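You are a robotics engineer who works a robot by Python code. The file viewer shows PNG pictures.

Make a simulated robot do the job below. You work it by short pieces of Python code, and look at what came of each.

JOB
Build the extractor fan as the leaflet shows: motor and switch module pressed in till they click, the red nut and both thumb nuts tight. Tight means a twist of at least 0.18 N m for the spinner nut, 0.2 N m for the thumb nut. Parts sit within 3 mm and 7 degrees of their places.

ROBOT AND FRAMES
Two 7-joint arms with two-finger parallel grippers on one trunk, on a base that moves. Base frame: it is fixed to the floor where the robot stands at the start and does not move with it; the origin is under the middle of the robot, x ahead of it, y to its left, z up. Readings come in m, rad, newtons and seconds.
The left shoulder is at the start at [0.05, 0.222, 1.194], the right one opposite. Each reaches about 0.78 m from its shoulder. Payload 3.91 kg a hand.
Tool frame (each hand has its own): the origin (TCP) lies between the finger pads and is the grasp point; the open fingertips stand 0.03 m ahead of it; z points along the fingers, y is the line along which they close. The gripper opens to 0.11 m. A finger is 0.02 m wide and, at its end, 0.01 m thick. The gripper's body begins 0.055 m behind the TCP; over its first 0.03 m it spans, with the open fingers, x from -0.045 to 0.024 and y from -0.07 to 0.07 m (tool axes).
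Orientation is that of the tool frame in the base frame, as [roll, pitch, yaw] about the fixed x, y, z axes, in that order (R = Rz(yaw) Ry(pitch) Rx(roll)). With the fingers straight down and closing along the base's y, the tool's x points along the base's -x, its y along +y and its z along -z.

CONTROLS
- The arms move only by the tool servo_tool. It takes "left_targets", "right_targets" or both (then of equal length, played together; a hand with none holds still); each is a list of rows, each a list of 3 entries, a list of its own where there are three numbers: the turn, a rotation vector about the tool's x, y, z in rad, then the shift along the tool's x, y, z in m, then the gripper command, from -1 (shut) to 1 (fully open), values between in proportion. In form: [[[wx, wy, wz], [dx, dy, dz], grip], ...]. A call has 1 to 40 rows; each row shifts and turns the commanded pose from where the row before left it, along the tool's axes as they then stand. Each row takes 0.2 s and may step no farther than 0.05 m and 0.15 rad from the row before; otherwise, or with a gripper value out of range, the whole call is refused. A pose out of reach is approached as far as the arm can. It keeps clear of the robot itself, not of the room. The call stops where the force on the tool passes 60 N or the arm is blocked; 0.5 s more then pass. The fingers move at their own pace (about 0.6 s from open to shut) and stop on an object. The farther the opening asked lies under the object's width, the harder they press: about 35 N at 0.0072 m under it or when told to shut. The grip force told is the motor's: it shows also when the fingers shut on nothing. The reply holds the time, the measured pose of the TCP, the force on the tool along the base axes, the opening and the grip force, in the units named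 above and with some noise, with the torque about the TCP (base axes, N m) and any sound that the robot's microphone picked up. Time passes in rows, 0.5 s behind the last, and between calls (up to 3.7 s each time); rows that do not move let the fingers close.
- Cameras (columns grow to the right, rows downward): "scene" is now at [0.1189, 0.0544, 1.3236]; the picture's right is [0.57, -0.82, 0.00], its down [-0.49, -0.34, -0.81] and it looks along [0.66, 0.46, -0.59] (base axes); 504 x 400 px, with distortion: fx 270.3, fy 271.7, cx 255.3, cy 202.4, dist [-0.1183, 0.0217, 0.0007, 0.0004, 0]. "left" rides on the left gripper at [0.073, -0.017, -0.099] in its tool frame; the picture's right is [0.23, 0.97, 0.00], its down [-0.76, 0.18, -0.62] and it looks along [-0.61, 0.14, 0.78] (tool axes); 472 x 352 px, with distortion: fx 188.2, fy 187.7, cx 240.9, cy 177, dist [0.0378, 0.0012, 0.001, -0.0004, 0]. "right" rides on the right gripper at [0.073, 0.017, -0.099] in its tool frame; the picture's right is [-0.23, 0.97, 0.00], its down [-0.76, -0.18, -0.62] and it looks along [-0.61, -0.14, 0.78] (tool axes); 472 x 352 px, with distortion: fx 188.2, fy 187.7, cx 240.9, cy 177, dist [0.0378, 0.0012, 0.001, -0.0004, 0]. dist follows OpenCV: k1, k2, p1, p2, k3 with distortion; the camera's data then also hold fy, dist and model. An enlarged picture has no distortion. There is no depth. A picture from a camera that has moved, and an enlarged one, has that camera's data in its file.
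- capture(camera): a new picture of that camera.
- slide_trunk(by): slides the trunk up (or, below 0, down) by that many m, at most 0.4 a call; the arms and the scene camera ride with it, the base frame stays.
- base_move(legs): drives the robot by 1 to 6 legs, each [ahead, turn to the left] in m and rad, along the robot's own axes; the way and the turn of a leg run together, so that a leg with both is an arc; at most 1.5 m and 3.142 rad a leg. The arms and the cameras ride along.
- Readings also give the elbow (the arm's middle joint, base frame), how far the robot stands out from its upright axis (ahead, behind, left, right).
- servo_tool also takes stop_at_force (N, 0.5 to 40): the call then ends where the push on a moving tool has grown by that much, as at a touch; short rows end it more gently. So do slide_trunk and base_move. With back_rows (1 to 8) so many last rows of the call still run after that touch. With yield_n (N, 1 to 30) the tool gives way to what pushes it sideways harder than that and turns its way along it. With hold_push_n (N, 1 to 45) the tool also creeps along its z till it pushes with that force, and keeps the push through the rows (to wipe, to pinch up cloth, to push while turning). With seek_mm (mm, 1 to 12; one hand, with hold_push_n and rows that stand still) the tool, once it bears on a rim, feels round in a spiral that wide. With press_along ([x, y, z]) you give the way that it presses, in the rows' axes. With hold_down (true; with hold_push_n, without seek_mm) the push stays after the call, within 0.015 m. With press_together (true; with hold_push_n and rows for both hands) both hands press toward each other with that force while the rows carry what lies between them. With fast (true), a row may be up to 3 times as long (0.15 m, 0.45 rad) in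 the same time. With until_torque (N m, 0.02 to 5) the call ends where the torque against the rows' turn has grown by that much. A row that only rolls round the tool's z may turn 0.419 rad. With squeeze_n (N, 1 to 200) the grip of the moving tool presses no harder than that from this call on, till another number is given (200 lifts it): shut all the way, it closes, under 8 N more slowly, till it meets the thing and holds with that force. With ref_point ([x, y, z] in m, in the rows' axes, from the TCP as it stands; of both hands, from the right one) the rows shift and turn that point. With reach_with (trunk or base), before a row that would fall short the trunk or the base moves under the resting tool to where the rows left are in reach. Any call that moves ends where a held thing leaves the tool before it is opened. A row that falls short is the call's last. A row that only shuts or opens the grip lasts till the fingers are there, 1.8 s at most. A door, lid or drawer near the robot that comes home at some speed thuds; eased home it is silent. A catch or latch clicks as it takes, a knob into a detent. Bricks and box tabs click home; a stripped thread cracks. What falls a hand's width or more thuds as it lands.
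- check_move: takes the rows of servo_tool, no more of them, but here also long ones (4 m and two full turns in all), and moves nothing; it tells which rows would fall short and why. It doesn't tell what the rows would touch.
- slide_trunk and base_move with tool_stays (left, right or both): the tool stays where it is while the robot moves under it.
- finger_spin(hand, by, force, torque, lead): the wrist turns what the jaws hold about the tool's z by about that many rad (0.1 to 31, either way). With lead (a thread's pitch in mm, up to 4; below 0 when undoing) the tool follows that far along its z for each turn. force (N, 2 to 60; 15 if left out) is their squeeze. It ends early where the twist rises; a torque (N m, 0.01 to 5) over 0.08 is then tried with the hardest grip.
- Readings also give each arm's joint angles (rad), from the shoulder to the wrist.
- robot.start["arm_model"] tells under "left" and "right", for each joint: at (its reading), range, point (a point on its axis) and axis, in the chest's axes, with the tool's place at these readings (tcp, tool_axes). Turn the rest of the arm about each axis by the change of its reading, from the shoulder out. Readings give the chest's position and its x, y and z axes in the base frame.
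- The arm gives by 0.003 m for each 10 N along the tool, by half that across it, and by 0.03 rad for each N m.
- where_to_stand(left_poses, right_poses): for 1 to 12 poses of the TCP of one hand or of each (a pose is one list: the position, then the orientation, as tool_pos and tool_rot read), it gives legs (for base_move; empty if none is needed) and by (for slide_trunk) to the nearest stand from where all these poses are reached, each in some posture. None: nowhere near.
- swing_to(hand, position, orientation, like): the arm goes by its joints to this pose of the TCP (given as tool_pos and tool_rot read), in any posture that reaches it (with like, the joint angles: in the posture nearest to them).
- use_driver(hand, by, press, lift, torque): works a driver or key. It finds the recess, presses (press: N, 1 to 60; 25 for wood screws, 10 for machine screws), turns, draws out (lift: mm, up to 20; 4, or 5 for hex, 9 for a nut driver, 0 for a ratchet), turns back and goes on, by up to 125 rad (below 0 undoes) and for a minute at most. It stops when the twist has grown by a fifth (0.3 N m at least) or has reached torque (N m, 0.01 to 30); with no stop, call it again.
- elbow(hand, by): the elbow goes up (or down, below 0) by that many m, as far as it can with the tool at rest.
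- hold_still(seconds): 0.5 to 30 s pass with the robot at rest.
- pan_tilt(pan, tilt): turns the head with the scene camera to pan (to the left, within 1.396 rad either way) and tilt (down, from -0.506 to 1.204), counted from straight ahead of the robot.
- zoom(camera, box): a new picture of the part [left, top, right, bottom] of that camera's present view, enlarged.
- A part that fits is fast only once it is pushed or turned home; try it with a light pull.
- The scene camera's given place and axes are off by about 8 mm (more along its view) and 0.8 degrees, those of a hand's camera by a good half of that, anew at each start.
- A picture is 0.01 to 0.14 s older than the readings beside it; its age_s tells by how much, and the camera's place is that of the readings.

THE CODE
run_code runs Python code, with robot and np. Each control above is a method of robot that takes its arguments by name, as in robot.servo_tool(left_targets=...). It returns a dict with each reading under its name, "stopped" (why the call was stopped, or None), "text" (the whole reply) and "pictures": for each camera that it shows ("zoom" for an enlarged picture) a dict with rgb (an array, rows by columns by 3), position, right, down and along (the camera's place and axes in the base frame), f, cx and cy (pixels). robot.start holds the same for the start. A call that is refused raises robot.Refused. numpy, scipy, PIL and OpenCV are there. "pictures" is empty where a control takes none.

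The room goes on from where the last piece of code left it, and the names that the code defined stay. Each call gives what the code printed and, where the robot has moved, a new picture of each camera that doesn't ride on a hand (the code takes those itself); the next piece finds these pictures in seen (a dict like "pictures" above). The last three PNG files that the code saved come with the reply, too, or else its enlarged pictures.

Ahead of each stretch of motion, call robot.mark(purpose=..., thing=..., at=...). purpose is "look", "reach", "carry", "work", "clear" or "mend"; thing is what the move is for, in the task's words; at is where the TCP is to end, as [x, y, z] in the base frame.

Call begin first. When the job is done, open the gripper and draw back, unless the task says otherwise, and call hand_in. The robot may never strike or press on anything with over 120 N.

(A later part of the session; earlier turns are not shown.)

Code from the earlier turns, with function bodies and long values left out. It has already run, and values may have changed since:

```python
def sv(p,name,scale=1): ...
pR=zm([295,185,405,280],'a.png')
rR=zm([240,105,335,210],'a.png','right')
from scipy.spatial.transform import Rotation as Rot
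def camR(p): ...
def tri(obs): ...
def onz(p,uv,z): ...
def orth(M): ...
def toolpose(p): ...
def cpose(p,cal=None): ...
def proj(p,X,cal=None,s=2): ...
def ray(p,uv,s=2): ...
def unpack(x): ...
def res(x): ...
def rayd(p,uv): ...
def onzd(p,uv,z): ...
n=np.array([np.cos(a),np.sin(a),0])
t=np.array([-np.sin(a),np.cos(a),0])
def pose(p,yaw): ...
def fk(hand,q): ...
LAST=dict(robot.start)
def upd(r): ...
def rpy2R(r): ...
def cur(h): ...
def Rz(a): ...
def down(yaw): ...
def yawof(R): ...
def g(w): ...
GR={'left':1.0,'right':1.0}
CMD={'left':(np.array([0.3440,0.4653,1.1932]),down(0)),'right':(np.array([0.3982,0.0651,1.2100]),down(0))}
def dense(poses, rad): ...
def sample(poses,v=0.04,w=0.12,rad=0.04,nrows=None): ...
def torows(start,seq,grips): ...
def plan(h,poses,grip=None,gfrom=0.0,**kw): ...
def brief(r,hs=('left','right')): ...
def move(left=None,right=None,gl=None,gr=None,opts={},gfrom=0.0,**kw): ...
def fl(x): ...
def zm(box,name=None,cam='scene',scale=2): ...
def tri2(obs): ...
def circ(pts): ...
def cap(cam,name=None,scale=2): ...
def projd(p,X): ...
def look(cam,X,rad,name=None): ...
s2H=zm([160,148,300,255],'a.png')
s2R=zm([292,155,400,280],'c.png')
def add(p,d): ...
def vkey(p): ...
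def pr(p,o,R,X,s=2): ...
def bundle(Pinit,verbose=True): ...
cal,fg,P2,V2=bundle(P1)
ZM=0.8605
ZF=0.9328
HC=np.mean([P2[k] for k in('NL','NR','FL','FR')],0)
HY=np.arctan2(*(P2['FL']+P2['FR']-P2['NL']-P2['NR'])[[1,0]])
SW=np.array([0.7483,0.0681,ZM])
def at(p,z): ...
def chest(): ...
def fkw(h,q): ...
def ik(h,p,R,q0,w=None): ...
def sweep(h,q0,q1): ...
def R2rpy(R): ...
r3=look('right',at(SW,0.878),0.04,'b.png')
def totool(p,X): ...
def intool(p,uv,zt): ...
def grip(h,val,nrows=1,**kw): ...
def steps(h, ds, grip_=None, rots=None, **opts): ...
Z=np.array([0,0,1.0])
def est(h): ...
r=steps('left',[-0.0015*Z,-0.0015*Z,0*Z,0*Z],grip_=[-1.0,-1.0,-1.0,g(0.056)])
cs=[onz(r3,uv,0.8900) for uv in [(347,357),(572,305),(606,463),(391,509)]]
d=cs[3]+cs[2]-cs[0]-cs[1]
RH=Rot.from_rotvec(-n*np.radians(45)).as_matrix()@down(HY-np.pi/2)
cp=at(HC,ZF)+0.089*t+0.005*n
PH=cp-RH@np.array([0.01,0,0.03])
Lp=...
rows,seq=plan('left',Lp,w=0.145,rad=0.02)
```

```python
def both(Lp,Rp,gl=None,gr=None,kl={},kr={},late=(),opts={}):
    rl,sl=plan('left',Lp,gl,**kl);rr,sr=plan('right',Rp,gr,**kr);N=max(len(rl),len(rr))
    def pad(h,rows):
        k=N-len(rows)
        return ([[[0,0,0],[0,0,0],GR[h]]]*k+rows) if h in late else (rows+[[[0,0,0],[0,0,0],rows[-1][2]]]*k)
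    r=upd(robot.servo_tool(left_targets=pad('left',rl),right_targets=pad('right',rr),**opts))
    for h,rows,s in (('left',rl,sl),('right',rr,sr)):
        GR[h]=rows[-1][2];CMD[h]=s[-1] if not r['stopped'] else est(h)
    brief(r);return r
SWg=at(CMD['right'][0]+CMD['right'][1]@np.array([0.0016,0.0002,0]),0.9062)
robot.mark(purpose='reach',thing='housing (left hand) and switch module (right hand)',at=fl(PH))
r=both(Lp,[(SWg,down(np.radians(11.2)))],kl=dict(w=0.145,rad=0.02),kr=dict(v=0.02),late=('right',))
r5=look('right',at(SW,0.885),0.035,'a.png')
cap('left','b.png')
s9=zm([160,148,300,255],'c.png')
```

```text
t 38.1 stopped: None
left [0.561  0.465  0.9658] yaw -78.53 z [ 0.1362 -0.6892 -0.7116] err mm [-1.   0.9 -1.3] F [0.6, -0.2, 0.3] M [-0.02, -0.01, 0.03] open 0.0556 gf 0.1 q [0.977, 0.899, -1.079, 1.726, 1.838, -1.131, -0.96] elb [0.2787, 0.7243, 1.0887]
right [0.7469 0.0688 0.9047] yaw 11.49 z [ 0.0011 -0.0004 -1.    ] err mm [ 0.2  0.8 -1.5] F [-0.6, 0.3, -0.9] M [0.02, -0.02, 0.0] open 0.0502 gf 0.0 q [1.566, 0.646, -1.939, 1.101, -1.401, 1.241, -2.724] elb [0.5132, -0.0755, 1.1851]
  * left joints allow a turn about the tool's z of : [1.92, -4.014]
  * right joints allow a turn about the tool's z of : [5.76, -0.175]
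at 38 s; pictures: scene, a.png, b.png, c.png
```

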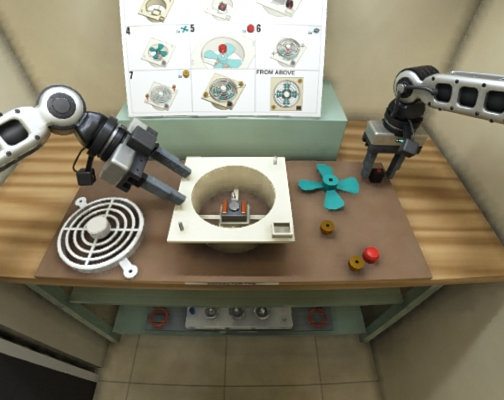

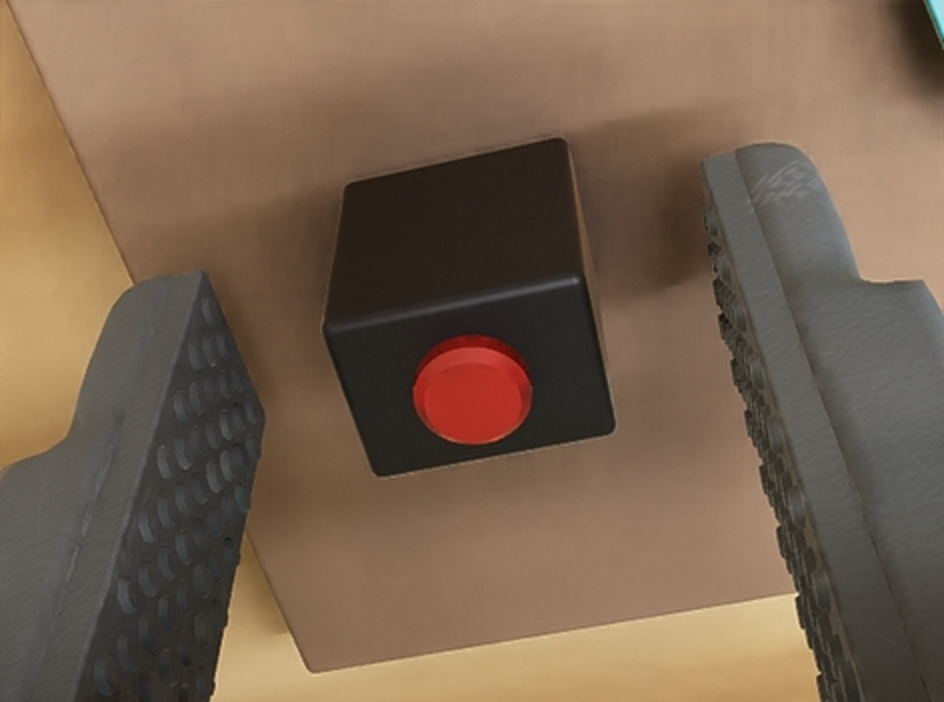

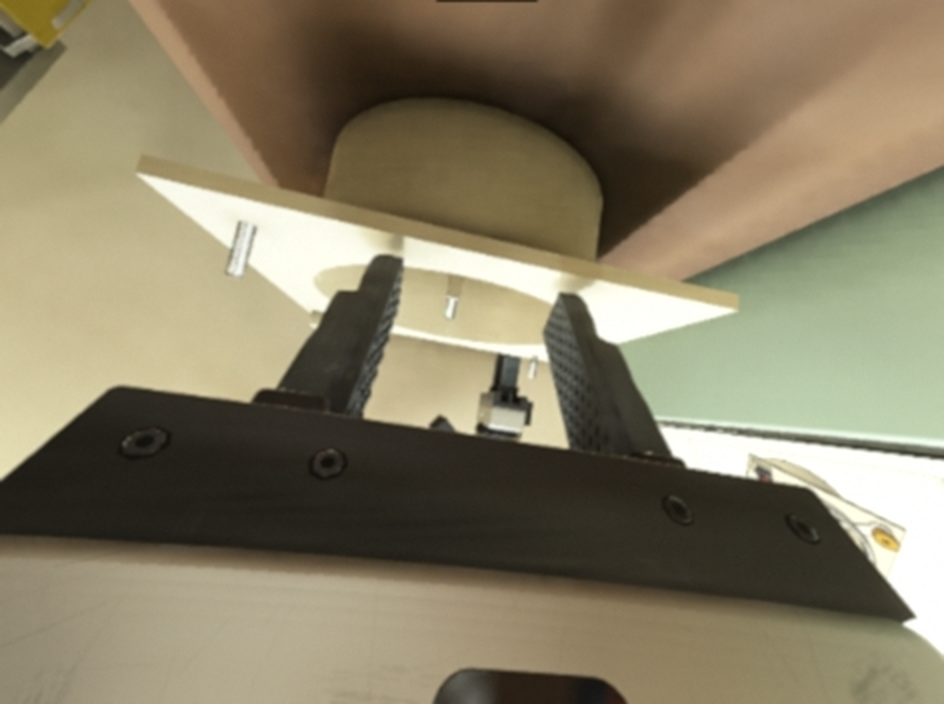

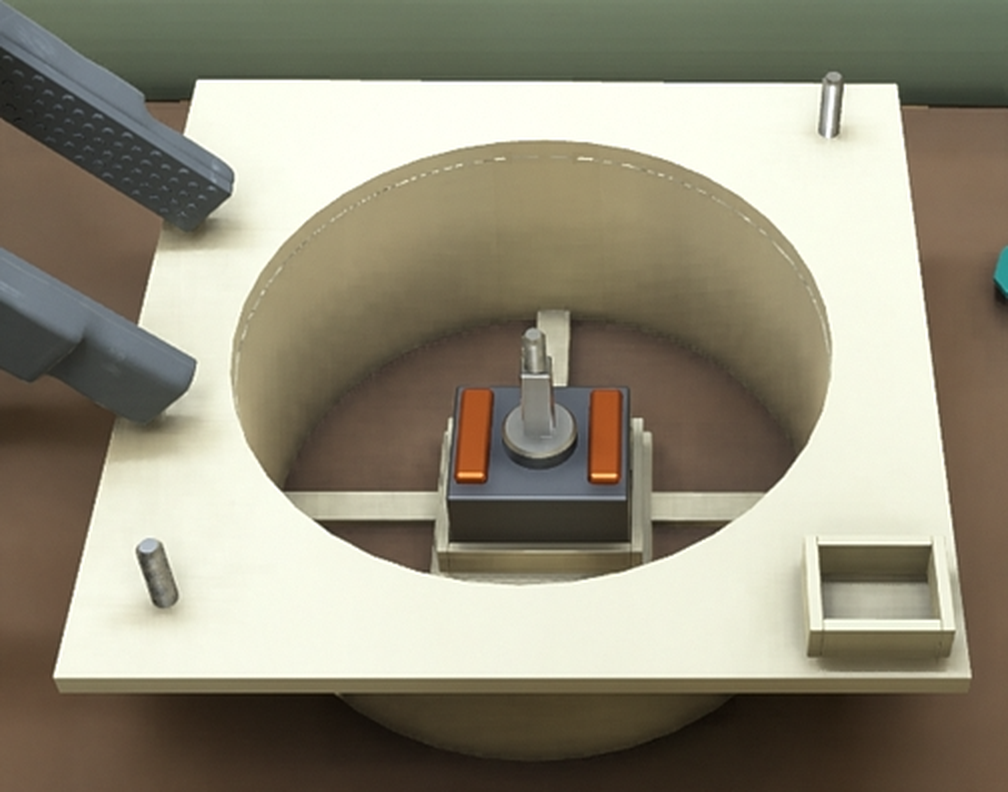

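```python
cs=[intool(r5,uv,0.015) for uv in [(320,326),(585,274),(617,432),(375,479)]];print(cs,np.mean(cs,0))
robot.mark(purpose='work',thing='housing (held down)',at=fl(PH))
r=steps('left',[-0.002*Z-0.002*t,-0.002*Z-0.001*t,0*Z,0*Z,0*Z,0*Z],hold_push_n=12,press_along=fl(CMD['left'][1].T@(-Z)),hold_down=True)
robot.mark(purpose='reach',thing='switch module',at=fl(SWg))
r=grip('right',-1.0);brief(r,('left',))
r6=look('right',at(SW,0.885),0.035,'a.png')
s10=zm([160,148,300,255],'c.png')
ZG=est('right')[0][2];print(ZG)
```

```text
[array([ 0.0088, -0.0123,  0.015 ]), array([0.0084, 0.013 , 0.015 ]), array([-0.0102,  0.0128,  0.015 ]), array([-0.0102, -0.0124,  0.015 ])] [-0.0008  0.0003  0.015 ]
t 39.4 stopped: None
left [0.5606 0.4641 0.9624] yaw -78.64 z [ 0.14   -0.6943 -0.706 ] err mm [-2.  3.  0.] F [-4.1, 3.7, 12.7] M [-0.06, 0.06, -0.01] open 0.0558 gf 0.4 q [0.967, 0.894, -1.075, 1.717, 1.836, -1.122, -0.97] elb [0.2784, 0.7287, 1.0877]
  * left_mean force : [-2.65, 4.87, 14.19]
  * left_still pressing with : 12
  * right_mean force : [-0.12, 0.01, -0.01]
  * left joints allow a turn about the tool's z of : [1.92, -4.014]
t 40.7 stopped: None
right [0.7471 0.0682 0.9064] yaw 11.49 z [ 0.0035 -0.0019 -1.    ] err mm [0.4 0.2 0.2] F [-1.2, -1.6, 3.5] M [-0.02, 0.07, -0.04] open 0.0238 gf 34.6 q [1.566, 0.644, -1.939, 1.098, -1.401, 1.241, -2.726] elb [0.5128, -0.0715, 1.1848]
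  * left_mean force : [-3.32, 4.24, 11.36]
  * left_still pressing with : 12
  * right_mean force : [-0.05, -0.66, 0.82]
  * right joints allow a turn about the tool's z of : [5.76, -0.175]
t 40.7 stopped: None
left [0.5606 0.4641 0.9624] yaw -78.64 z [ 0.14   -0.6943 -0.706 ] err mm [-2.  3.  0.] F [-2.7, 4.1, 11.8] M [-0.03, 0.1, -0.05] open 0.0558 gf 0.8 q [0.967, 0.892, -1.075, 1.717, 1.836, -1.122, -0.97] elb [0.2784, 0.7287, 1.0877]
  * left_mean force : [-3.32, 4.24, 11.36]
  * left_still pressing with : 12
  * right_mean force : [-0.05, -0.66, 0.82]
  * right joints allow a turn about the tool's z of : [5.76, -0.175]
0.9059933654265917
at 41 s; pictures: scene, a.png, c.png
```

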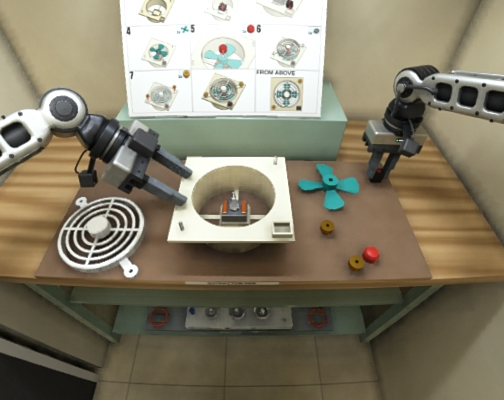

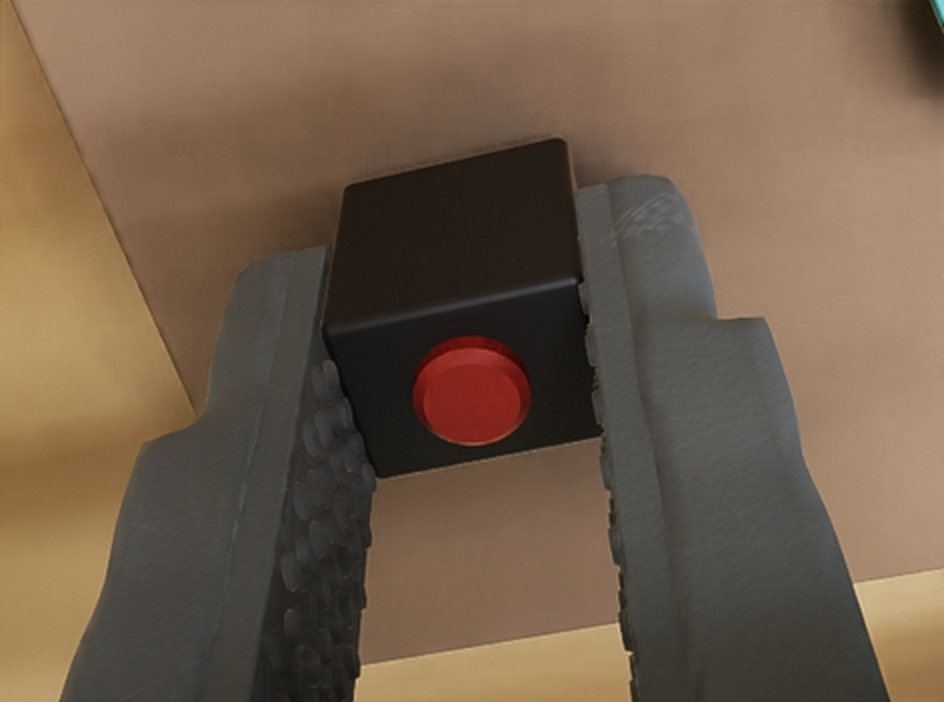

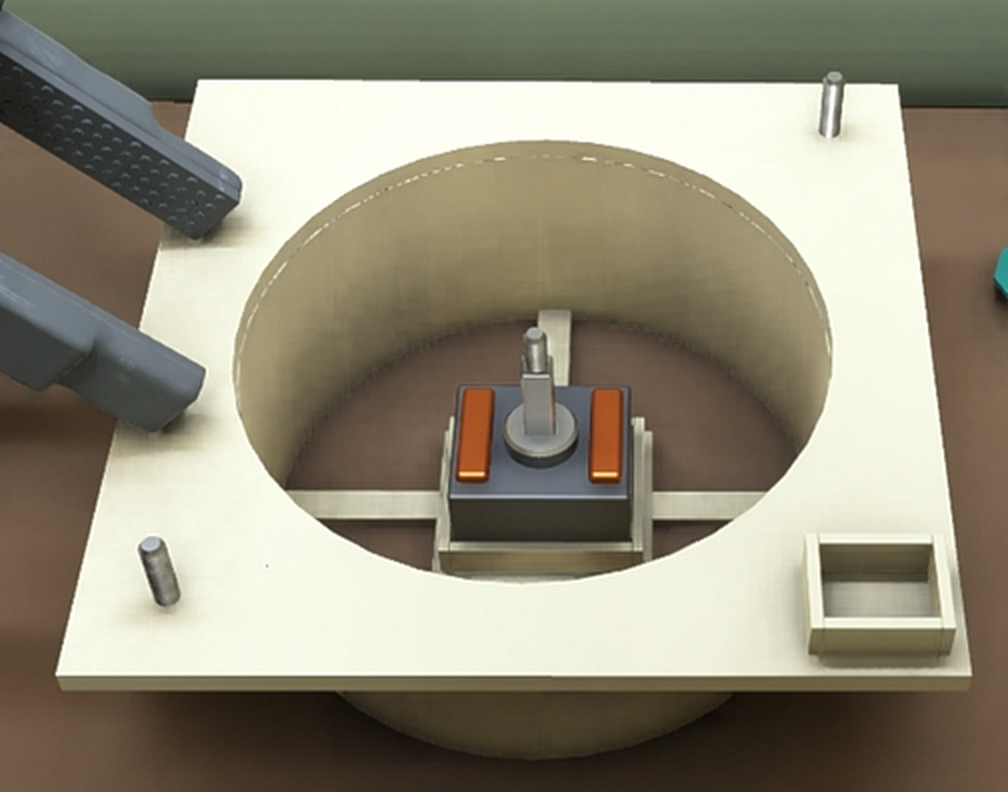

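```python
def housing(p,uvs):
    c=[onz(p,uv,ZF) for uv in uvs];d=c[2]+c[3]-c[0]-c[1];e=c[0]+c[2]-c[1]-c[3]
    return np.mean(c,0),(np.arctan2(d[1],d[0])+np.arctan2(e[1],e[0])-np.pi/2)/2
h0=housing(s2H,[(51,678),(967,678),(194,80),(895,85)]);h1=housing(s2H,[(56,675),(972,676),(198,79),(897,84)]);print(h0,h1)
dH=h1[0]-h0[0]
SS=np.mean([P2[k] for k in('ss_NL','ss_NR','ss_FL','ss_FR')],0)+dH;print(SS)
tg=SS-0.0008*n
robot.mark(purpose='carry',thing='switch module',at=fl(at(tg,0.997)))
r=move(right=[(at(SWg,0.99),down(HY)),(at(tg,1.03),down(HY)),(at(tg,0.997),down(HY))],v=0.04,rad=0.04)
r7=look('right',at(SS,0.955),0.035,'a.png')
s11=look('scene',at(SS,0.95),0.03,'b.png')
print(est('right'))
```

```text
(array([0.5771, 0.3627, 0.9328]), np.float64(0.1961469817216991)) (array([0.5779, 0.3619, 0.9328]), np.float64(0.19633527366256076))
[0.5126 0.2661 0.9436]
t 44.4 stopped: None
right [0.5119 0.268  0.9957] yaw 11.49 z [ 0.0031  0.     -1.    ] err mm [ 0.1  2.1 -1.3] F [0.1, 0.3, -0.1] M [0.03, -0.01, 0.01] open 0.0238 gf 34.8 q [1.829, 0.426, -1.88, 1.972, -1.428, 1.3, -1.662] elb [0.5244, -0.0102, 1.2606]
  * left_still pressing with : 12
  * right joints allow a turn about the tool's z of : [5.061, -1.222]
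(array([0.512 , 0.2671, 0.9962]), array([[-0.9796, -0.2007,  0.0042],
       [-0.2007,  0.9797, -0.0013],
       [-0.0038, -0.0021, -1.    ]]))
at 44 s; pictures: scene, a.png, b.png
```

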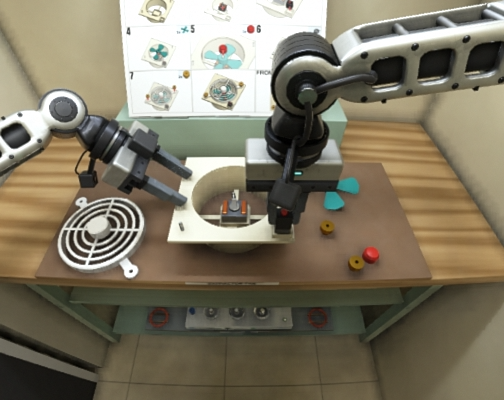

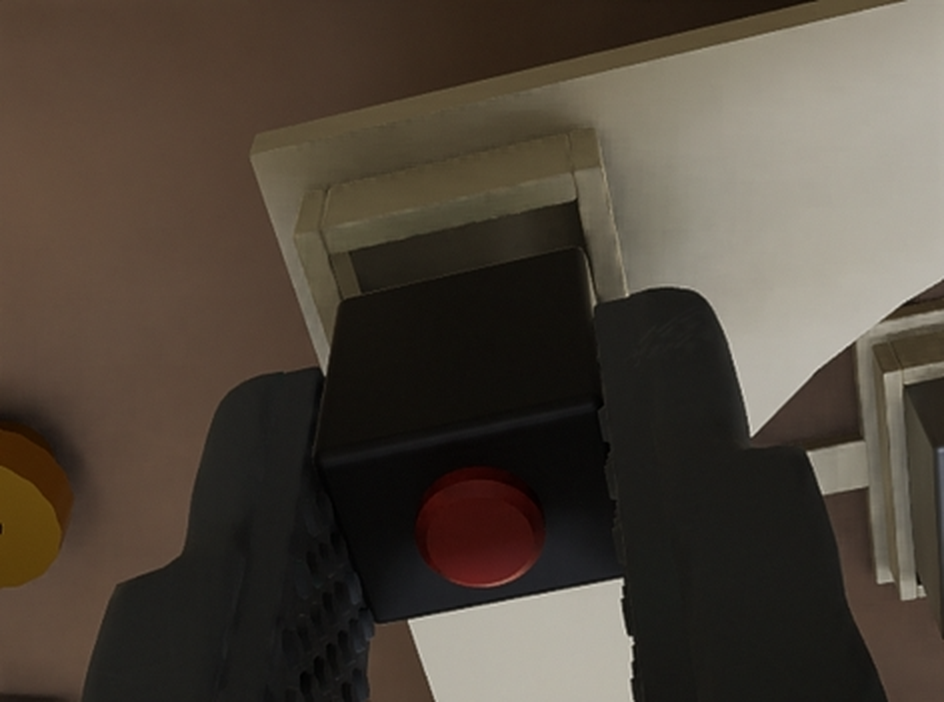

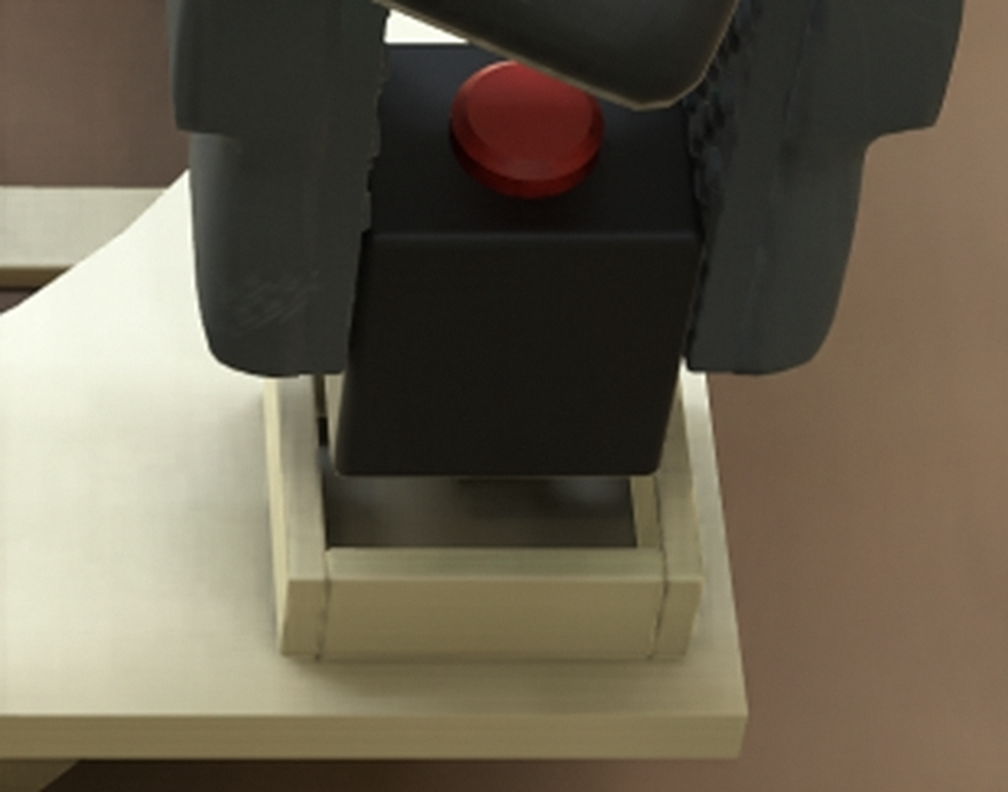

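```python
zs=0.9962-0.9437
m=[intool(r7,uv,0.045) for uv in [(340,299),(585,246)]];s_=[intool(r7,uv,zs) for uv in [(293,235),(603,166),(329,254),(578,199)]]
print(m,s_,intool(r7,(250,156),zs+0.011))
m=[onz(s11,uv,0.9512) for uv in [(335,475),(657,475)]];s_=[onz(s11,uv,0.9437) for uv in [(288,579),(703,580),(327,547),(662,548)]]
for X in m+s_: print(round((X-SS)@n,4),round((X-SS)@t,4))
```

```text
[array([ 0.0088, -0.0123,  0.045 ]), array([0.0086, 0.0126, 0.045 ])] [array([ 0.0134, -0.0165,  0.0525]), array([0.013 , 0.0157, 0.0525]), array([ 0.0106, -0.0136,  0.0525]), array([0.0103, 0.0126, 0.0525])] [ 0.0186 -0.0208  0.0635]
-0.0091 0.0135
-0.009 -0.0111
-0.0135 0.0168
-0.0135 -0.015
-0.0105 0.0136
-0.0106 -0.0122
at 44 s; pictures: none, as the robot has not moved
```

```python
robot.mark(purpose='work',thing='switch module',at=fl(at(tg,0.978)))
r=steps('right',[-0.001*n-0.0005*t-0.002*Z,-0.003*Z,-0.003*Z]+[-0.002*Z]*8,stop_at_force=12)
brief(r,('left',));print(est('right'))
r8=look('right',at(SS,0.95),0.035,'a.png')
s12=look('scene',at(SS,0.95),0.03,'b.png')
```

```text
t 47.4 stopped: stopped in row 11 (right hand): the force on the tool changed by as much as was asked; the commanded pose now lies on the row's line, as far along as the tool got
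right [0.5113 0.2661 0.9771] yaw 11.61 z [ 0.0074 -0.0011 -1.    ] err mm [0.4 0.8 0. ] F [-0.9, -1.0, -1.3] M [-0.06, 0.05, -0.02] open 0.0238 gf 35.3 q [1.796, 0.421, -1.904, 1.976, -1.477, 1.274, -1.648] elb [0.5279, -0.0101, 1.248]
  * left_still pressing with : 12
  * right joints allow a turn about the tool's z of : [4.712, -1.222]
  * heard : snap
  * stopped in row 11 (right hand) : the force on the tool changed by as much as was asked; the commanded pose now lies on the row's line, as far along as the tool got
t 47.4 stopped: stopped in row 11 (right hand): the force on the tool changed by as much as was asked; the commanded pose now lies on the row's line, as far along as the tool got
left [0.5605 0.4642 0.9623] yaw -78.70 z [ 0.1402 -0.6985 -0.7017] err mm [-2.1  3.1 -0.1] F [-1.4, 5.0, 13.7] M [-0.07, 0.21, -0.06] open 0.0558 gf 0.3 q [0.96, 0.894, -1.073, 1.717, 1.84, -1.119, -0.979] elb [0.2762, 0.7289, 1.0845]
  * left_still pressing with : 12
  * right joints allow a turn about the tool's z of : [4.712, -1.222]
  * heard : snap
  * stopped in row 11 (right hand) : the force on the tool changed by as much as was asked; the commanded pose now lies on the row's line, as far along as the tool got
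(array([0.5111, 0.2663, 0.9776]), array([[-0.9793, -0.2021,  0.0072],
       [-0.2021,  0.9794, -0.0004],
       [-0.007 , -0.0018, -1.    ]]))
at 47 s; pictures: scene, a.png, b.png
```

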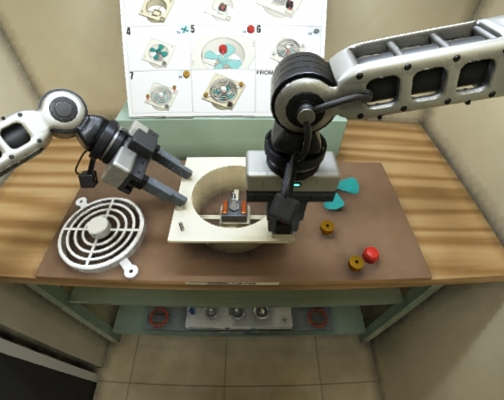

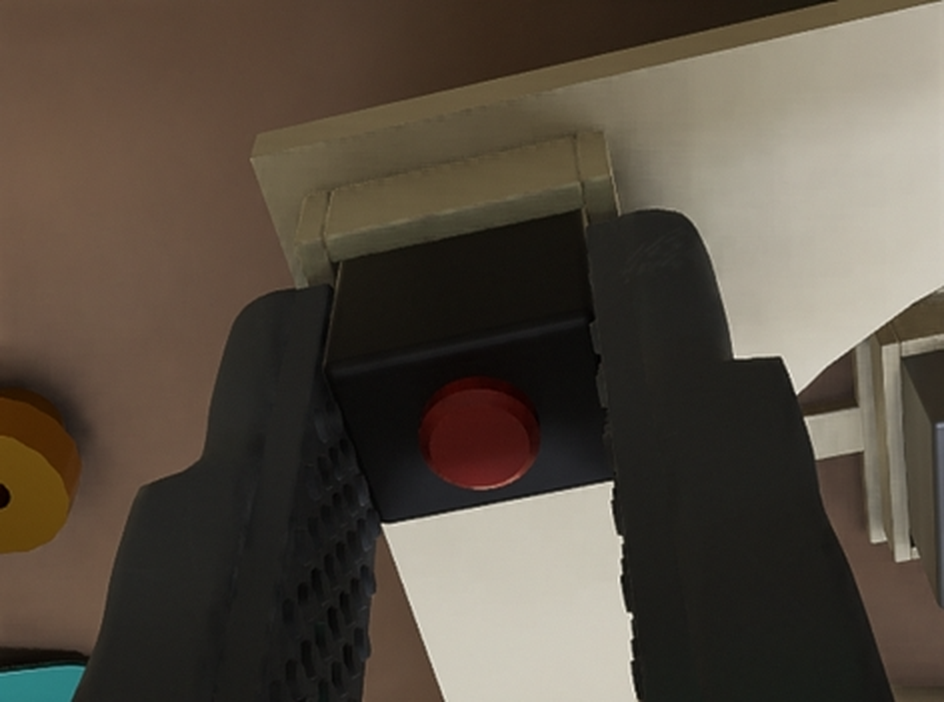

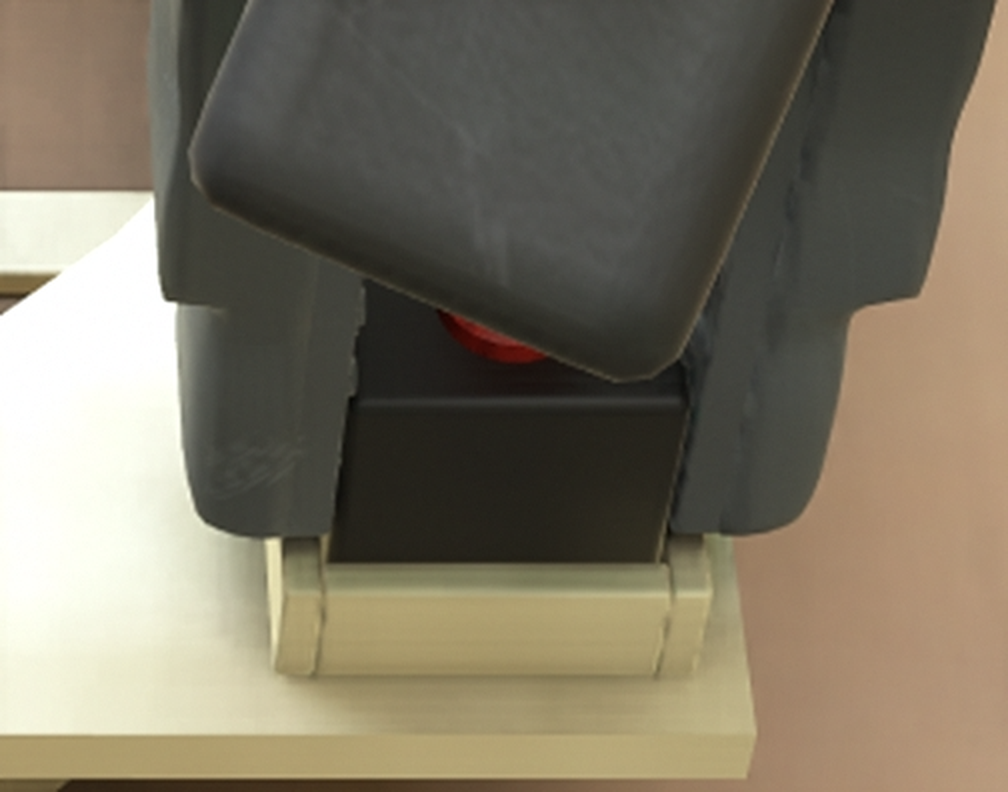

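```python
CMD['right']=(est('right')[0],CMD['right'][1])
r=steps('right',[0.001*Z,0.0007*Z,0*Z,0*Z,0*Z])
print(est('right'))
r9=look('right',at(SS,0.95),0.035,'a.png')
s13=zm([292,155,400,280],'b.png')
```

```text
t 48.5 stopped: None
right [0.5113 0.2659 0.9771] yaw 11.66 z [ 0.0077  0.0022 -1.    ] err mm [ 0.2 -0.4 -2.2] F [1.0, 3.4, -2.7] M [0.06, -0.02, 0.01] open 0.0238 gf 34.8 q [1.796, 0.426, -1.904, 1.981, -1.48, 1.271, -1.644] elb [0.5252, -0.0111, 1.2507]
  * left_mean force : [-1.71, 4.76, 12.63]
  * left_still pressing with : 12
  * right_mean force : [1.03, 3.32, -3.51]
  * right joints allow a turn about the tool's z of : [4.712, -1.222]
(array([0.5111, 0.266 , 0.9778]), array([[-0.979 , -0.2035,  0.0079],
       [-0.2035,  0.9791,  0.003 ],
       [-0.0083,  0.0013, -1.    ]]))
at 49 s; pictures: scene, a.png, b.png
```

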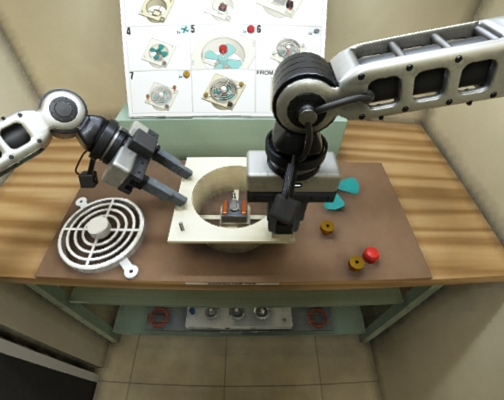

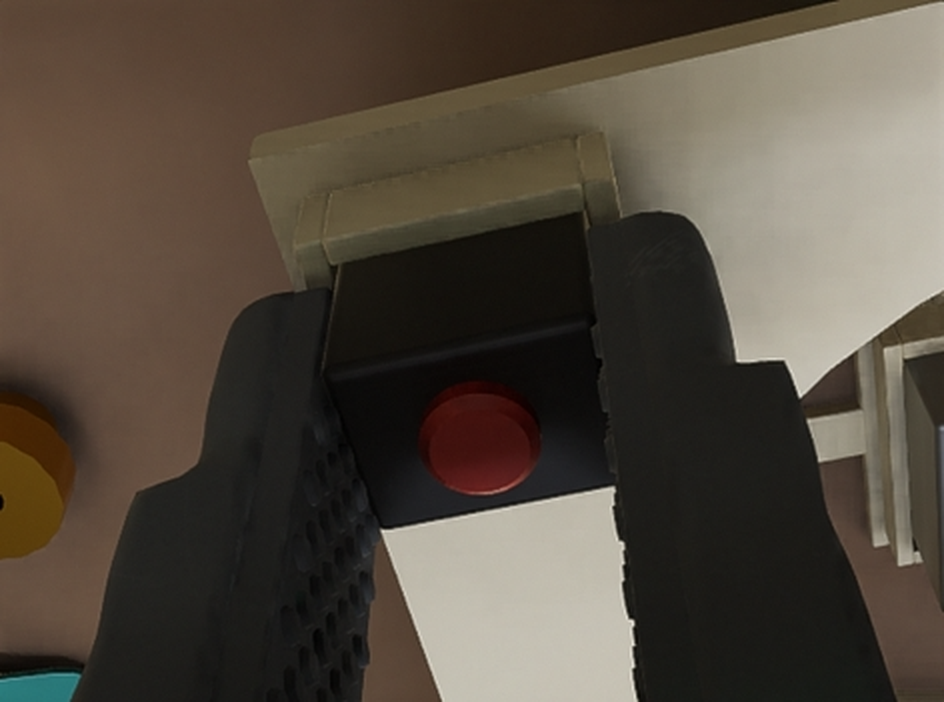

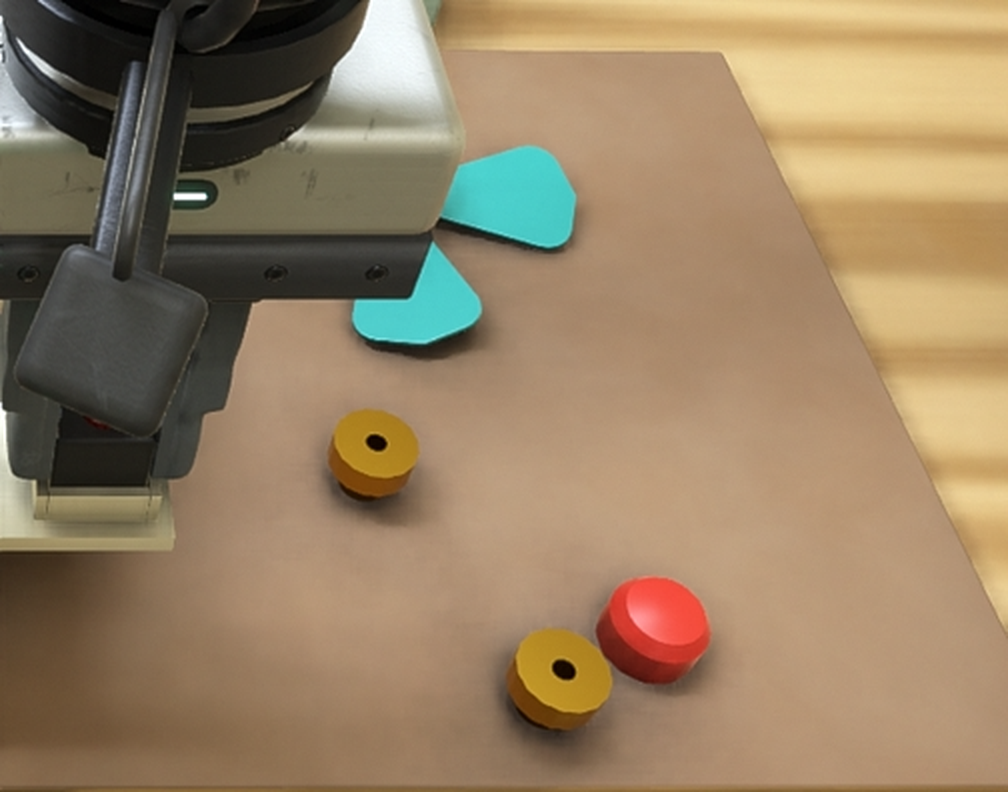

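```python
FC=np.array([0.7000,0.1764,0.886])
def oncyl(p,uv,c,r_):
    o,d=ray(p,uv);oc=o[:2]-c[:2];A=d[:2]@d[:2];B=2*oc@d[:2];C=oc@oc-r_**2;D=max(B*B-4*A*C,0);return o+d*(-B-np.sqrt(D))/(2*A)
print([oncyl(s2R,uv,FC,0.017)[2] for uv in [(369,228),(415,223)]])
tips=[tri([(s2R,a_),(pR,b_),(rR,c_)])[0] for a_,b_,c_ in [((194,190),(162,157),(726,412)),((577,201),(587,264),(415,517)),((422,343),(331,336),(524,343)),((358,67),(402,97),(602,570))]]
print(tips)
d=tips[0]-tips[1];y1=np.degrees(np.arctan2(d[1],d[0]))-90;d=tips[3]-tips[2];y2=np.degrees(np.arctan2(d[1],d[0]));print(y1,y2,np.mean(tips,0))
FY=np.radians((y1+y2)/2)
assert abs(np.degrees(FY)-13)<5
robot.mark(purpose='clear',thing='switch module',at=fl(at(CMD['right'][0],1.02)))
r=steps('right',[-0.001*Z,0*Z],grip_=[-1.0,g(0.054)])
robot.mark(purpose='reach',thing='fan',at=fl(at(FC,0.935)))
r=move(right=[(at(CMD['right'][0],1.03),down(HY)),(at(FC,1.0),down(FY)),(at(FC,0.935),down(FY))],v=0.04,rad=0.035)
r10=look('right',at(FC,0.885),0.025,'a.png')
r10b=look('right',at(FC,0.875),0.075,'b.png')
s14=zm([160,148,300,255],'c.png')
print(est('right'))
```

```text
[np.float64(0.8674356353485991), np.float64(0.8712925311011007)]
[array([0.6884, 0.245 , 0.8681]), array([0.7125, 0.1089, 0.8694]), array([0.6331, 0.1637, 0.8682]), array([0.7631, 0.1892, 0.8732])]
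10.050466104115173 11.072335537783507 [0.6993 0.1767 0.8697]
t 49.2 stopped: None
right [0.5115 0.2646 0.9779] yaw 11.09 z [-0.0013  0.0014 -1.    ] err mm [ 0.4 -1.7 -0.4] F [-0.1, 0.7, 0.4] M [-0.02, 0.0, 0.0] open 0.0535 gf 0.1 q [1.794, 0.428, -1.902, 1.977, -1.471, 1.272, -1.644] elb [0.5237, -0.0113, 1.2515]
  * left_still pressing with : 12
  * right joints allow a turn about the tool's z of : [4.712, -1.222]
t 51.8 stopped: None
right [0.6985 0.1745 0.9366] yaw 10.81 z [ 0.0025 -0.0022 -1.    ] err mm [-1.5 -1.9  1.6] F [0.2, 0.6, 0.0] M [0.02, 0.01, -0.01] open 0.0535 gf 0.1 q [1.635, 0.525, -1.915, 1.321, -1.438, 1.286, -2.372] elb [0.5258, -0.0403, 1.2048]
  * left_still pressing with : 12
  * right joints allow a turn about the tool's z of : [5.411, -0.524]
(array([0.6997, 0.1749, 0.9356]), array([[-0.9821, -0.1882,  0.0035],
       [-0.1882,  0.9821, -0.0022],
       [-0.003 , -0.0028, -1.    ]]))
at 52 s; pictures: scene, a.png, b.png, c.png
```

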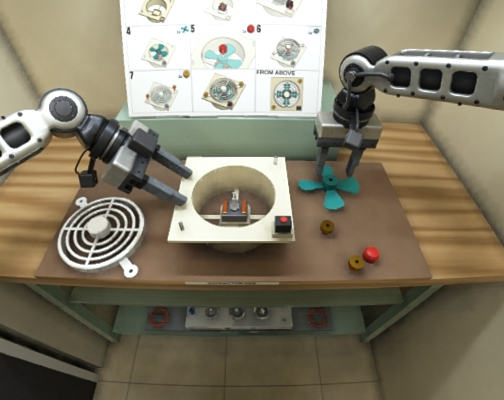

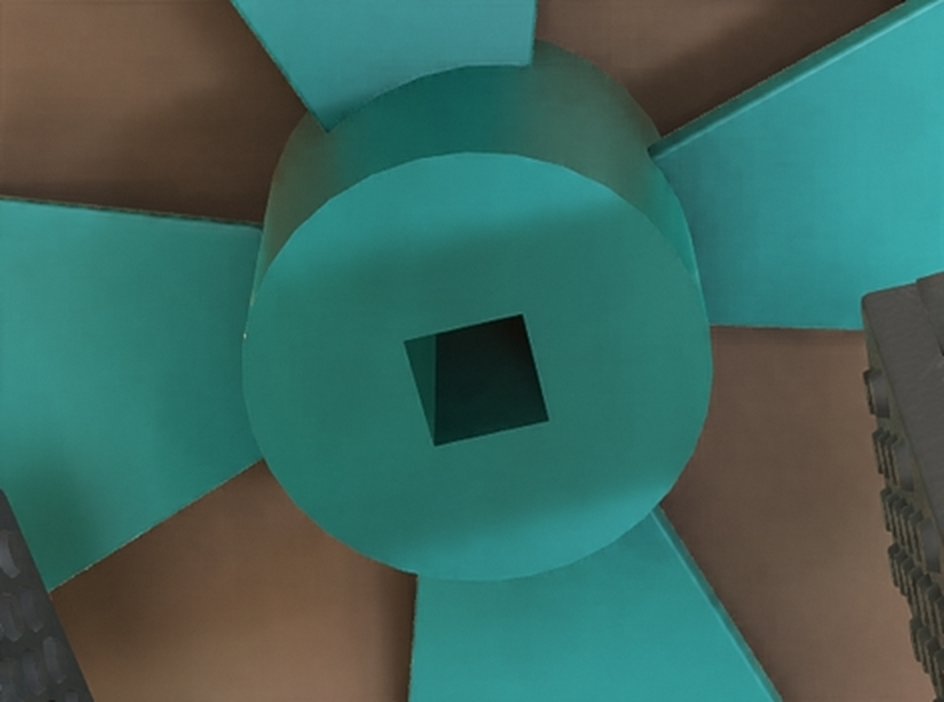

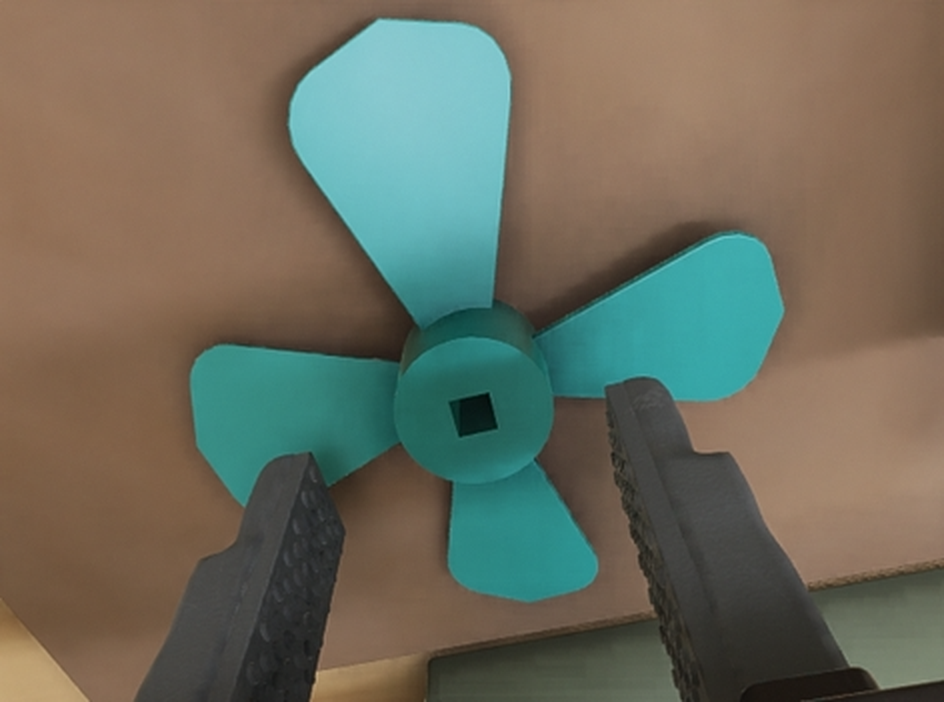

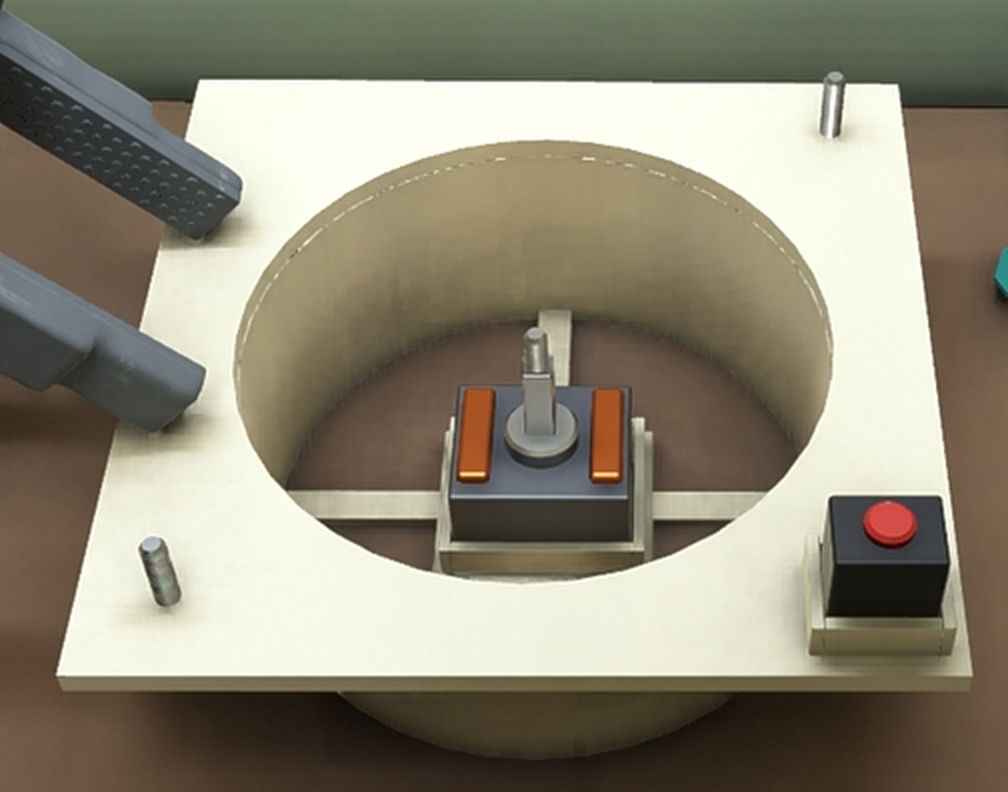

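```python
hole=[(403.5,341.5),(522.5,314),(549,420.5),(435,446.5)]
print(tri([(r10,np.mean(hole,0)),(s2R,(395.5,162)),(pR,(377,168))]))
for z in (0.8845,0.8855,0.8865):
    cs=[onz(r10,uv,z) for uv in hole];d=cs[1]+cs[2]-cs[0]-cs[3];e=cs[3]+cs[2]-cs[0]-cs[1]
    print(z,np.mean(cs,0),np.degrees(np.arctan2(d[1],d[0]))-90,np.linalg.norm(d)/2,np.degrees(np.arctan2(e[1],e[0])),np.linalg.norm(e)/2,circ([onz(r10,uv,z) for uv in [(243,365),(478,152),(712,365),(480,580),(310,215),(645,215)]]))
c=np.mean([onz(r10,uv,0.8855) for uv in hole],0);dd=c-toolpose(r10)[0];print(dd)
print([oncyl(r10,uv,c,0.017)[2] for uv in [(327,132),(532,66),(650,154)]])
tg=at(CMD['right'][0]+dd,CMD['right'][0][2]-(0.9356-0.9045))
robot.mark(purpose='reach',thing='fan',at=fl(tg))
r=move(right=[(tg,down(HY-0.003))],v=0.015)
r11=look('right',at(FC,0.885),0.035,'a.png');print(est('right'))
```

```text
(array([0.7014, 0.1768, 0.8846]), [np.float64(0.4), np.float64(0.1), np.float64(0.4)])
0.8845 [0.7017 0.1764 0.8845] 11.495917139323112 0.008793004448694663 11.471369702451998 0.008803381327861137 (array([0.7016, 0.1764]), np.float64(0.017177408548046603), array([-0.06, -0.01, -0.03,  0.03,  0.05,  0.01]))
0.8855 [0.7012 0.1765 0.8855] 11.495917139324092 0.008732080151532654 11.471369702452009 0.008742385132171845 (array([0.7011, 0.1765]), np.float64(0.017058391032594655), array([-0.06, -0.01, -0.03,  0.03,  0.05,  0.01]))
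0.8865 [0.7007 0.1765 0.8865] 11.495917139323282 0.008671155854370605 11.471369702451623 0.00868138893648271 (array([0.7006, 0.1765]), np.float64(0.016939373517145754), array([-0.06, -0.01, -0.03,  0.03,  0.05,  0.01]))
[ 0.0003  0.0015 -0.0497]
[np.float64(0.870778270562053), np.float64(0.8672272140536075), np.float64(0.8702294037441497)]
t 53.1 stopped: None
right [0.7007 0.1786 0.9048] yaw 11.21 z [ 0.0017 -0.0033 -1.    ] err mm [0.4 0.7 0.9] F [-0.1, 0.0, 0.5] M [0.0, -0.02, 0.0] open 0.0535 gf 0.1 q [1.573, 0.499, -1.925, 1.274, -1.464, 1.236, -2.388] elb [0.5286, -0.0324, 1.1869]
  * left_still pressing with : 12
  * right joints allow a turn about the tool's z of : [5.585, -0.524]
(array([0.7007, 0.1779, 0.9048]), array([[-0.9808, -0.1951,  0.0026],
       [-0.1951,  0.9808, -0.0027],
       [-0.002 , -0.0031, -1.    ]]))
at 53 s; pictures: scene, a.png
```

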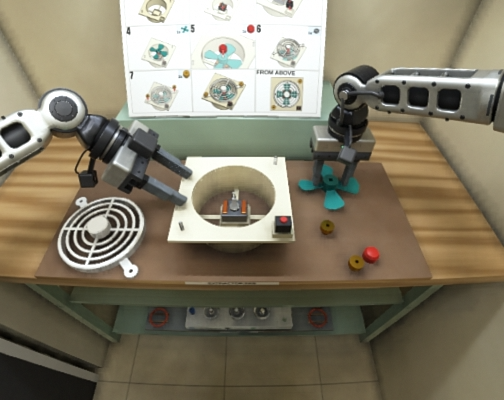

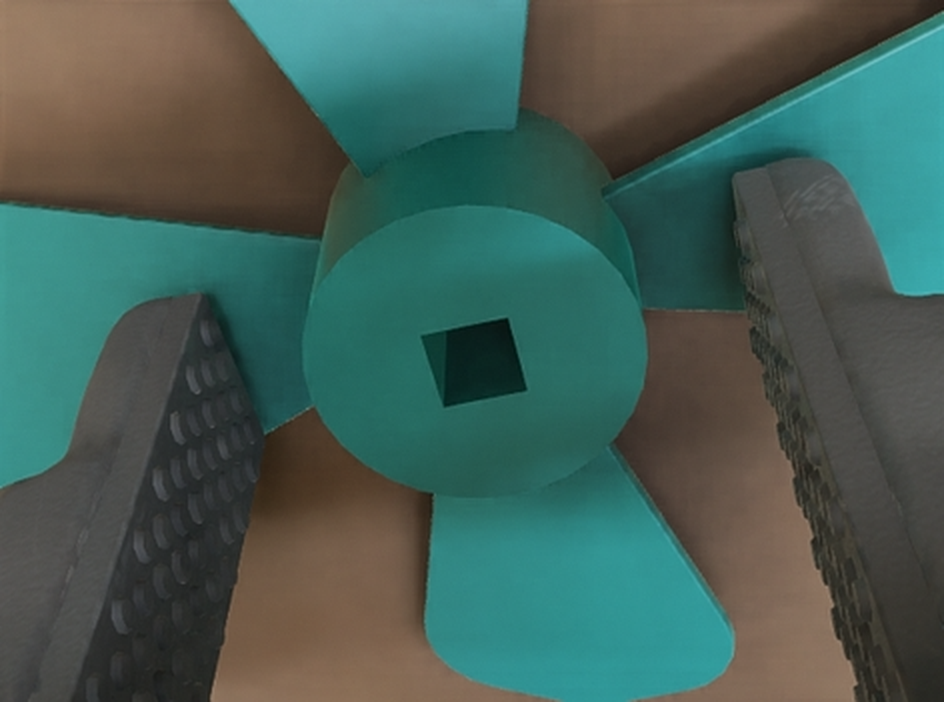

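```python
r=steps('right',[-0.001*t,0*Z],grip_=[-1.0,-1.0])
r12=look('right',at(FC,0.885),0.025,'a.png');print(est('right'))
s15=look('scene',at(HC,0.915),0.03,'b.png')
l15=look('left',at(HC,0.93),0.03,'c.png')
```

```text
t 54.3 stopped: None
right [0.7006 0.1762 0.9038] yaw 11.26 z [ 0.0046 -0.0027 -1.    ] err mm [ 0.2 -0.7 -0.1] F [-1.1, -0.8, 1.3] M [0.0, 0.05, 0.05] open 0.0318 gf 35.0 q [1.571, 0.499, -1.925, 1.274, -1.468, 1.234, -2.389] elb [0.5286, -0.0324, 1.1869]
  * left_still pressing with : 12
  * right joints allow a turn about the tool's z of : [5.585, -0.524]
(array([0.7011, 0.1761, 0.904 ]), array([[-0.9806, -0.1958,  0.006 ],
       [-0.1958,  0.9806, -0.0035],
       [-0.0052, -0.0046, -1.    ]]))
at 54 s; pictures: scene, a.png, b.png, c.png
```

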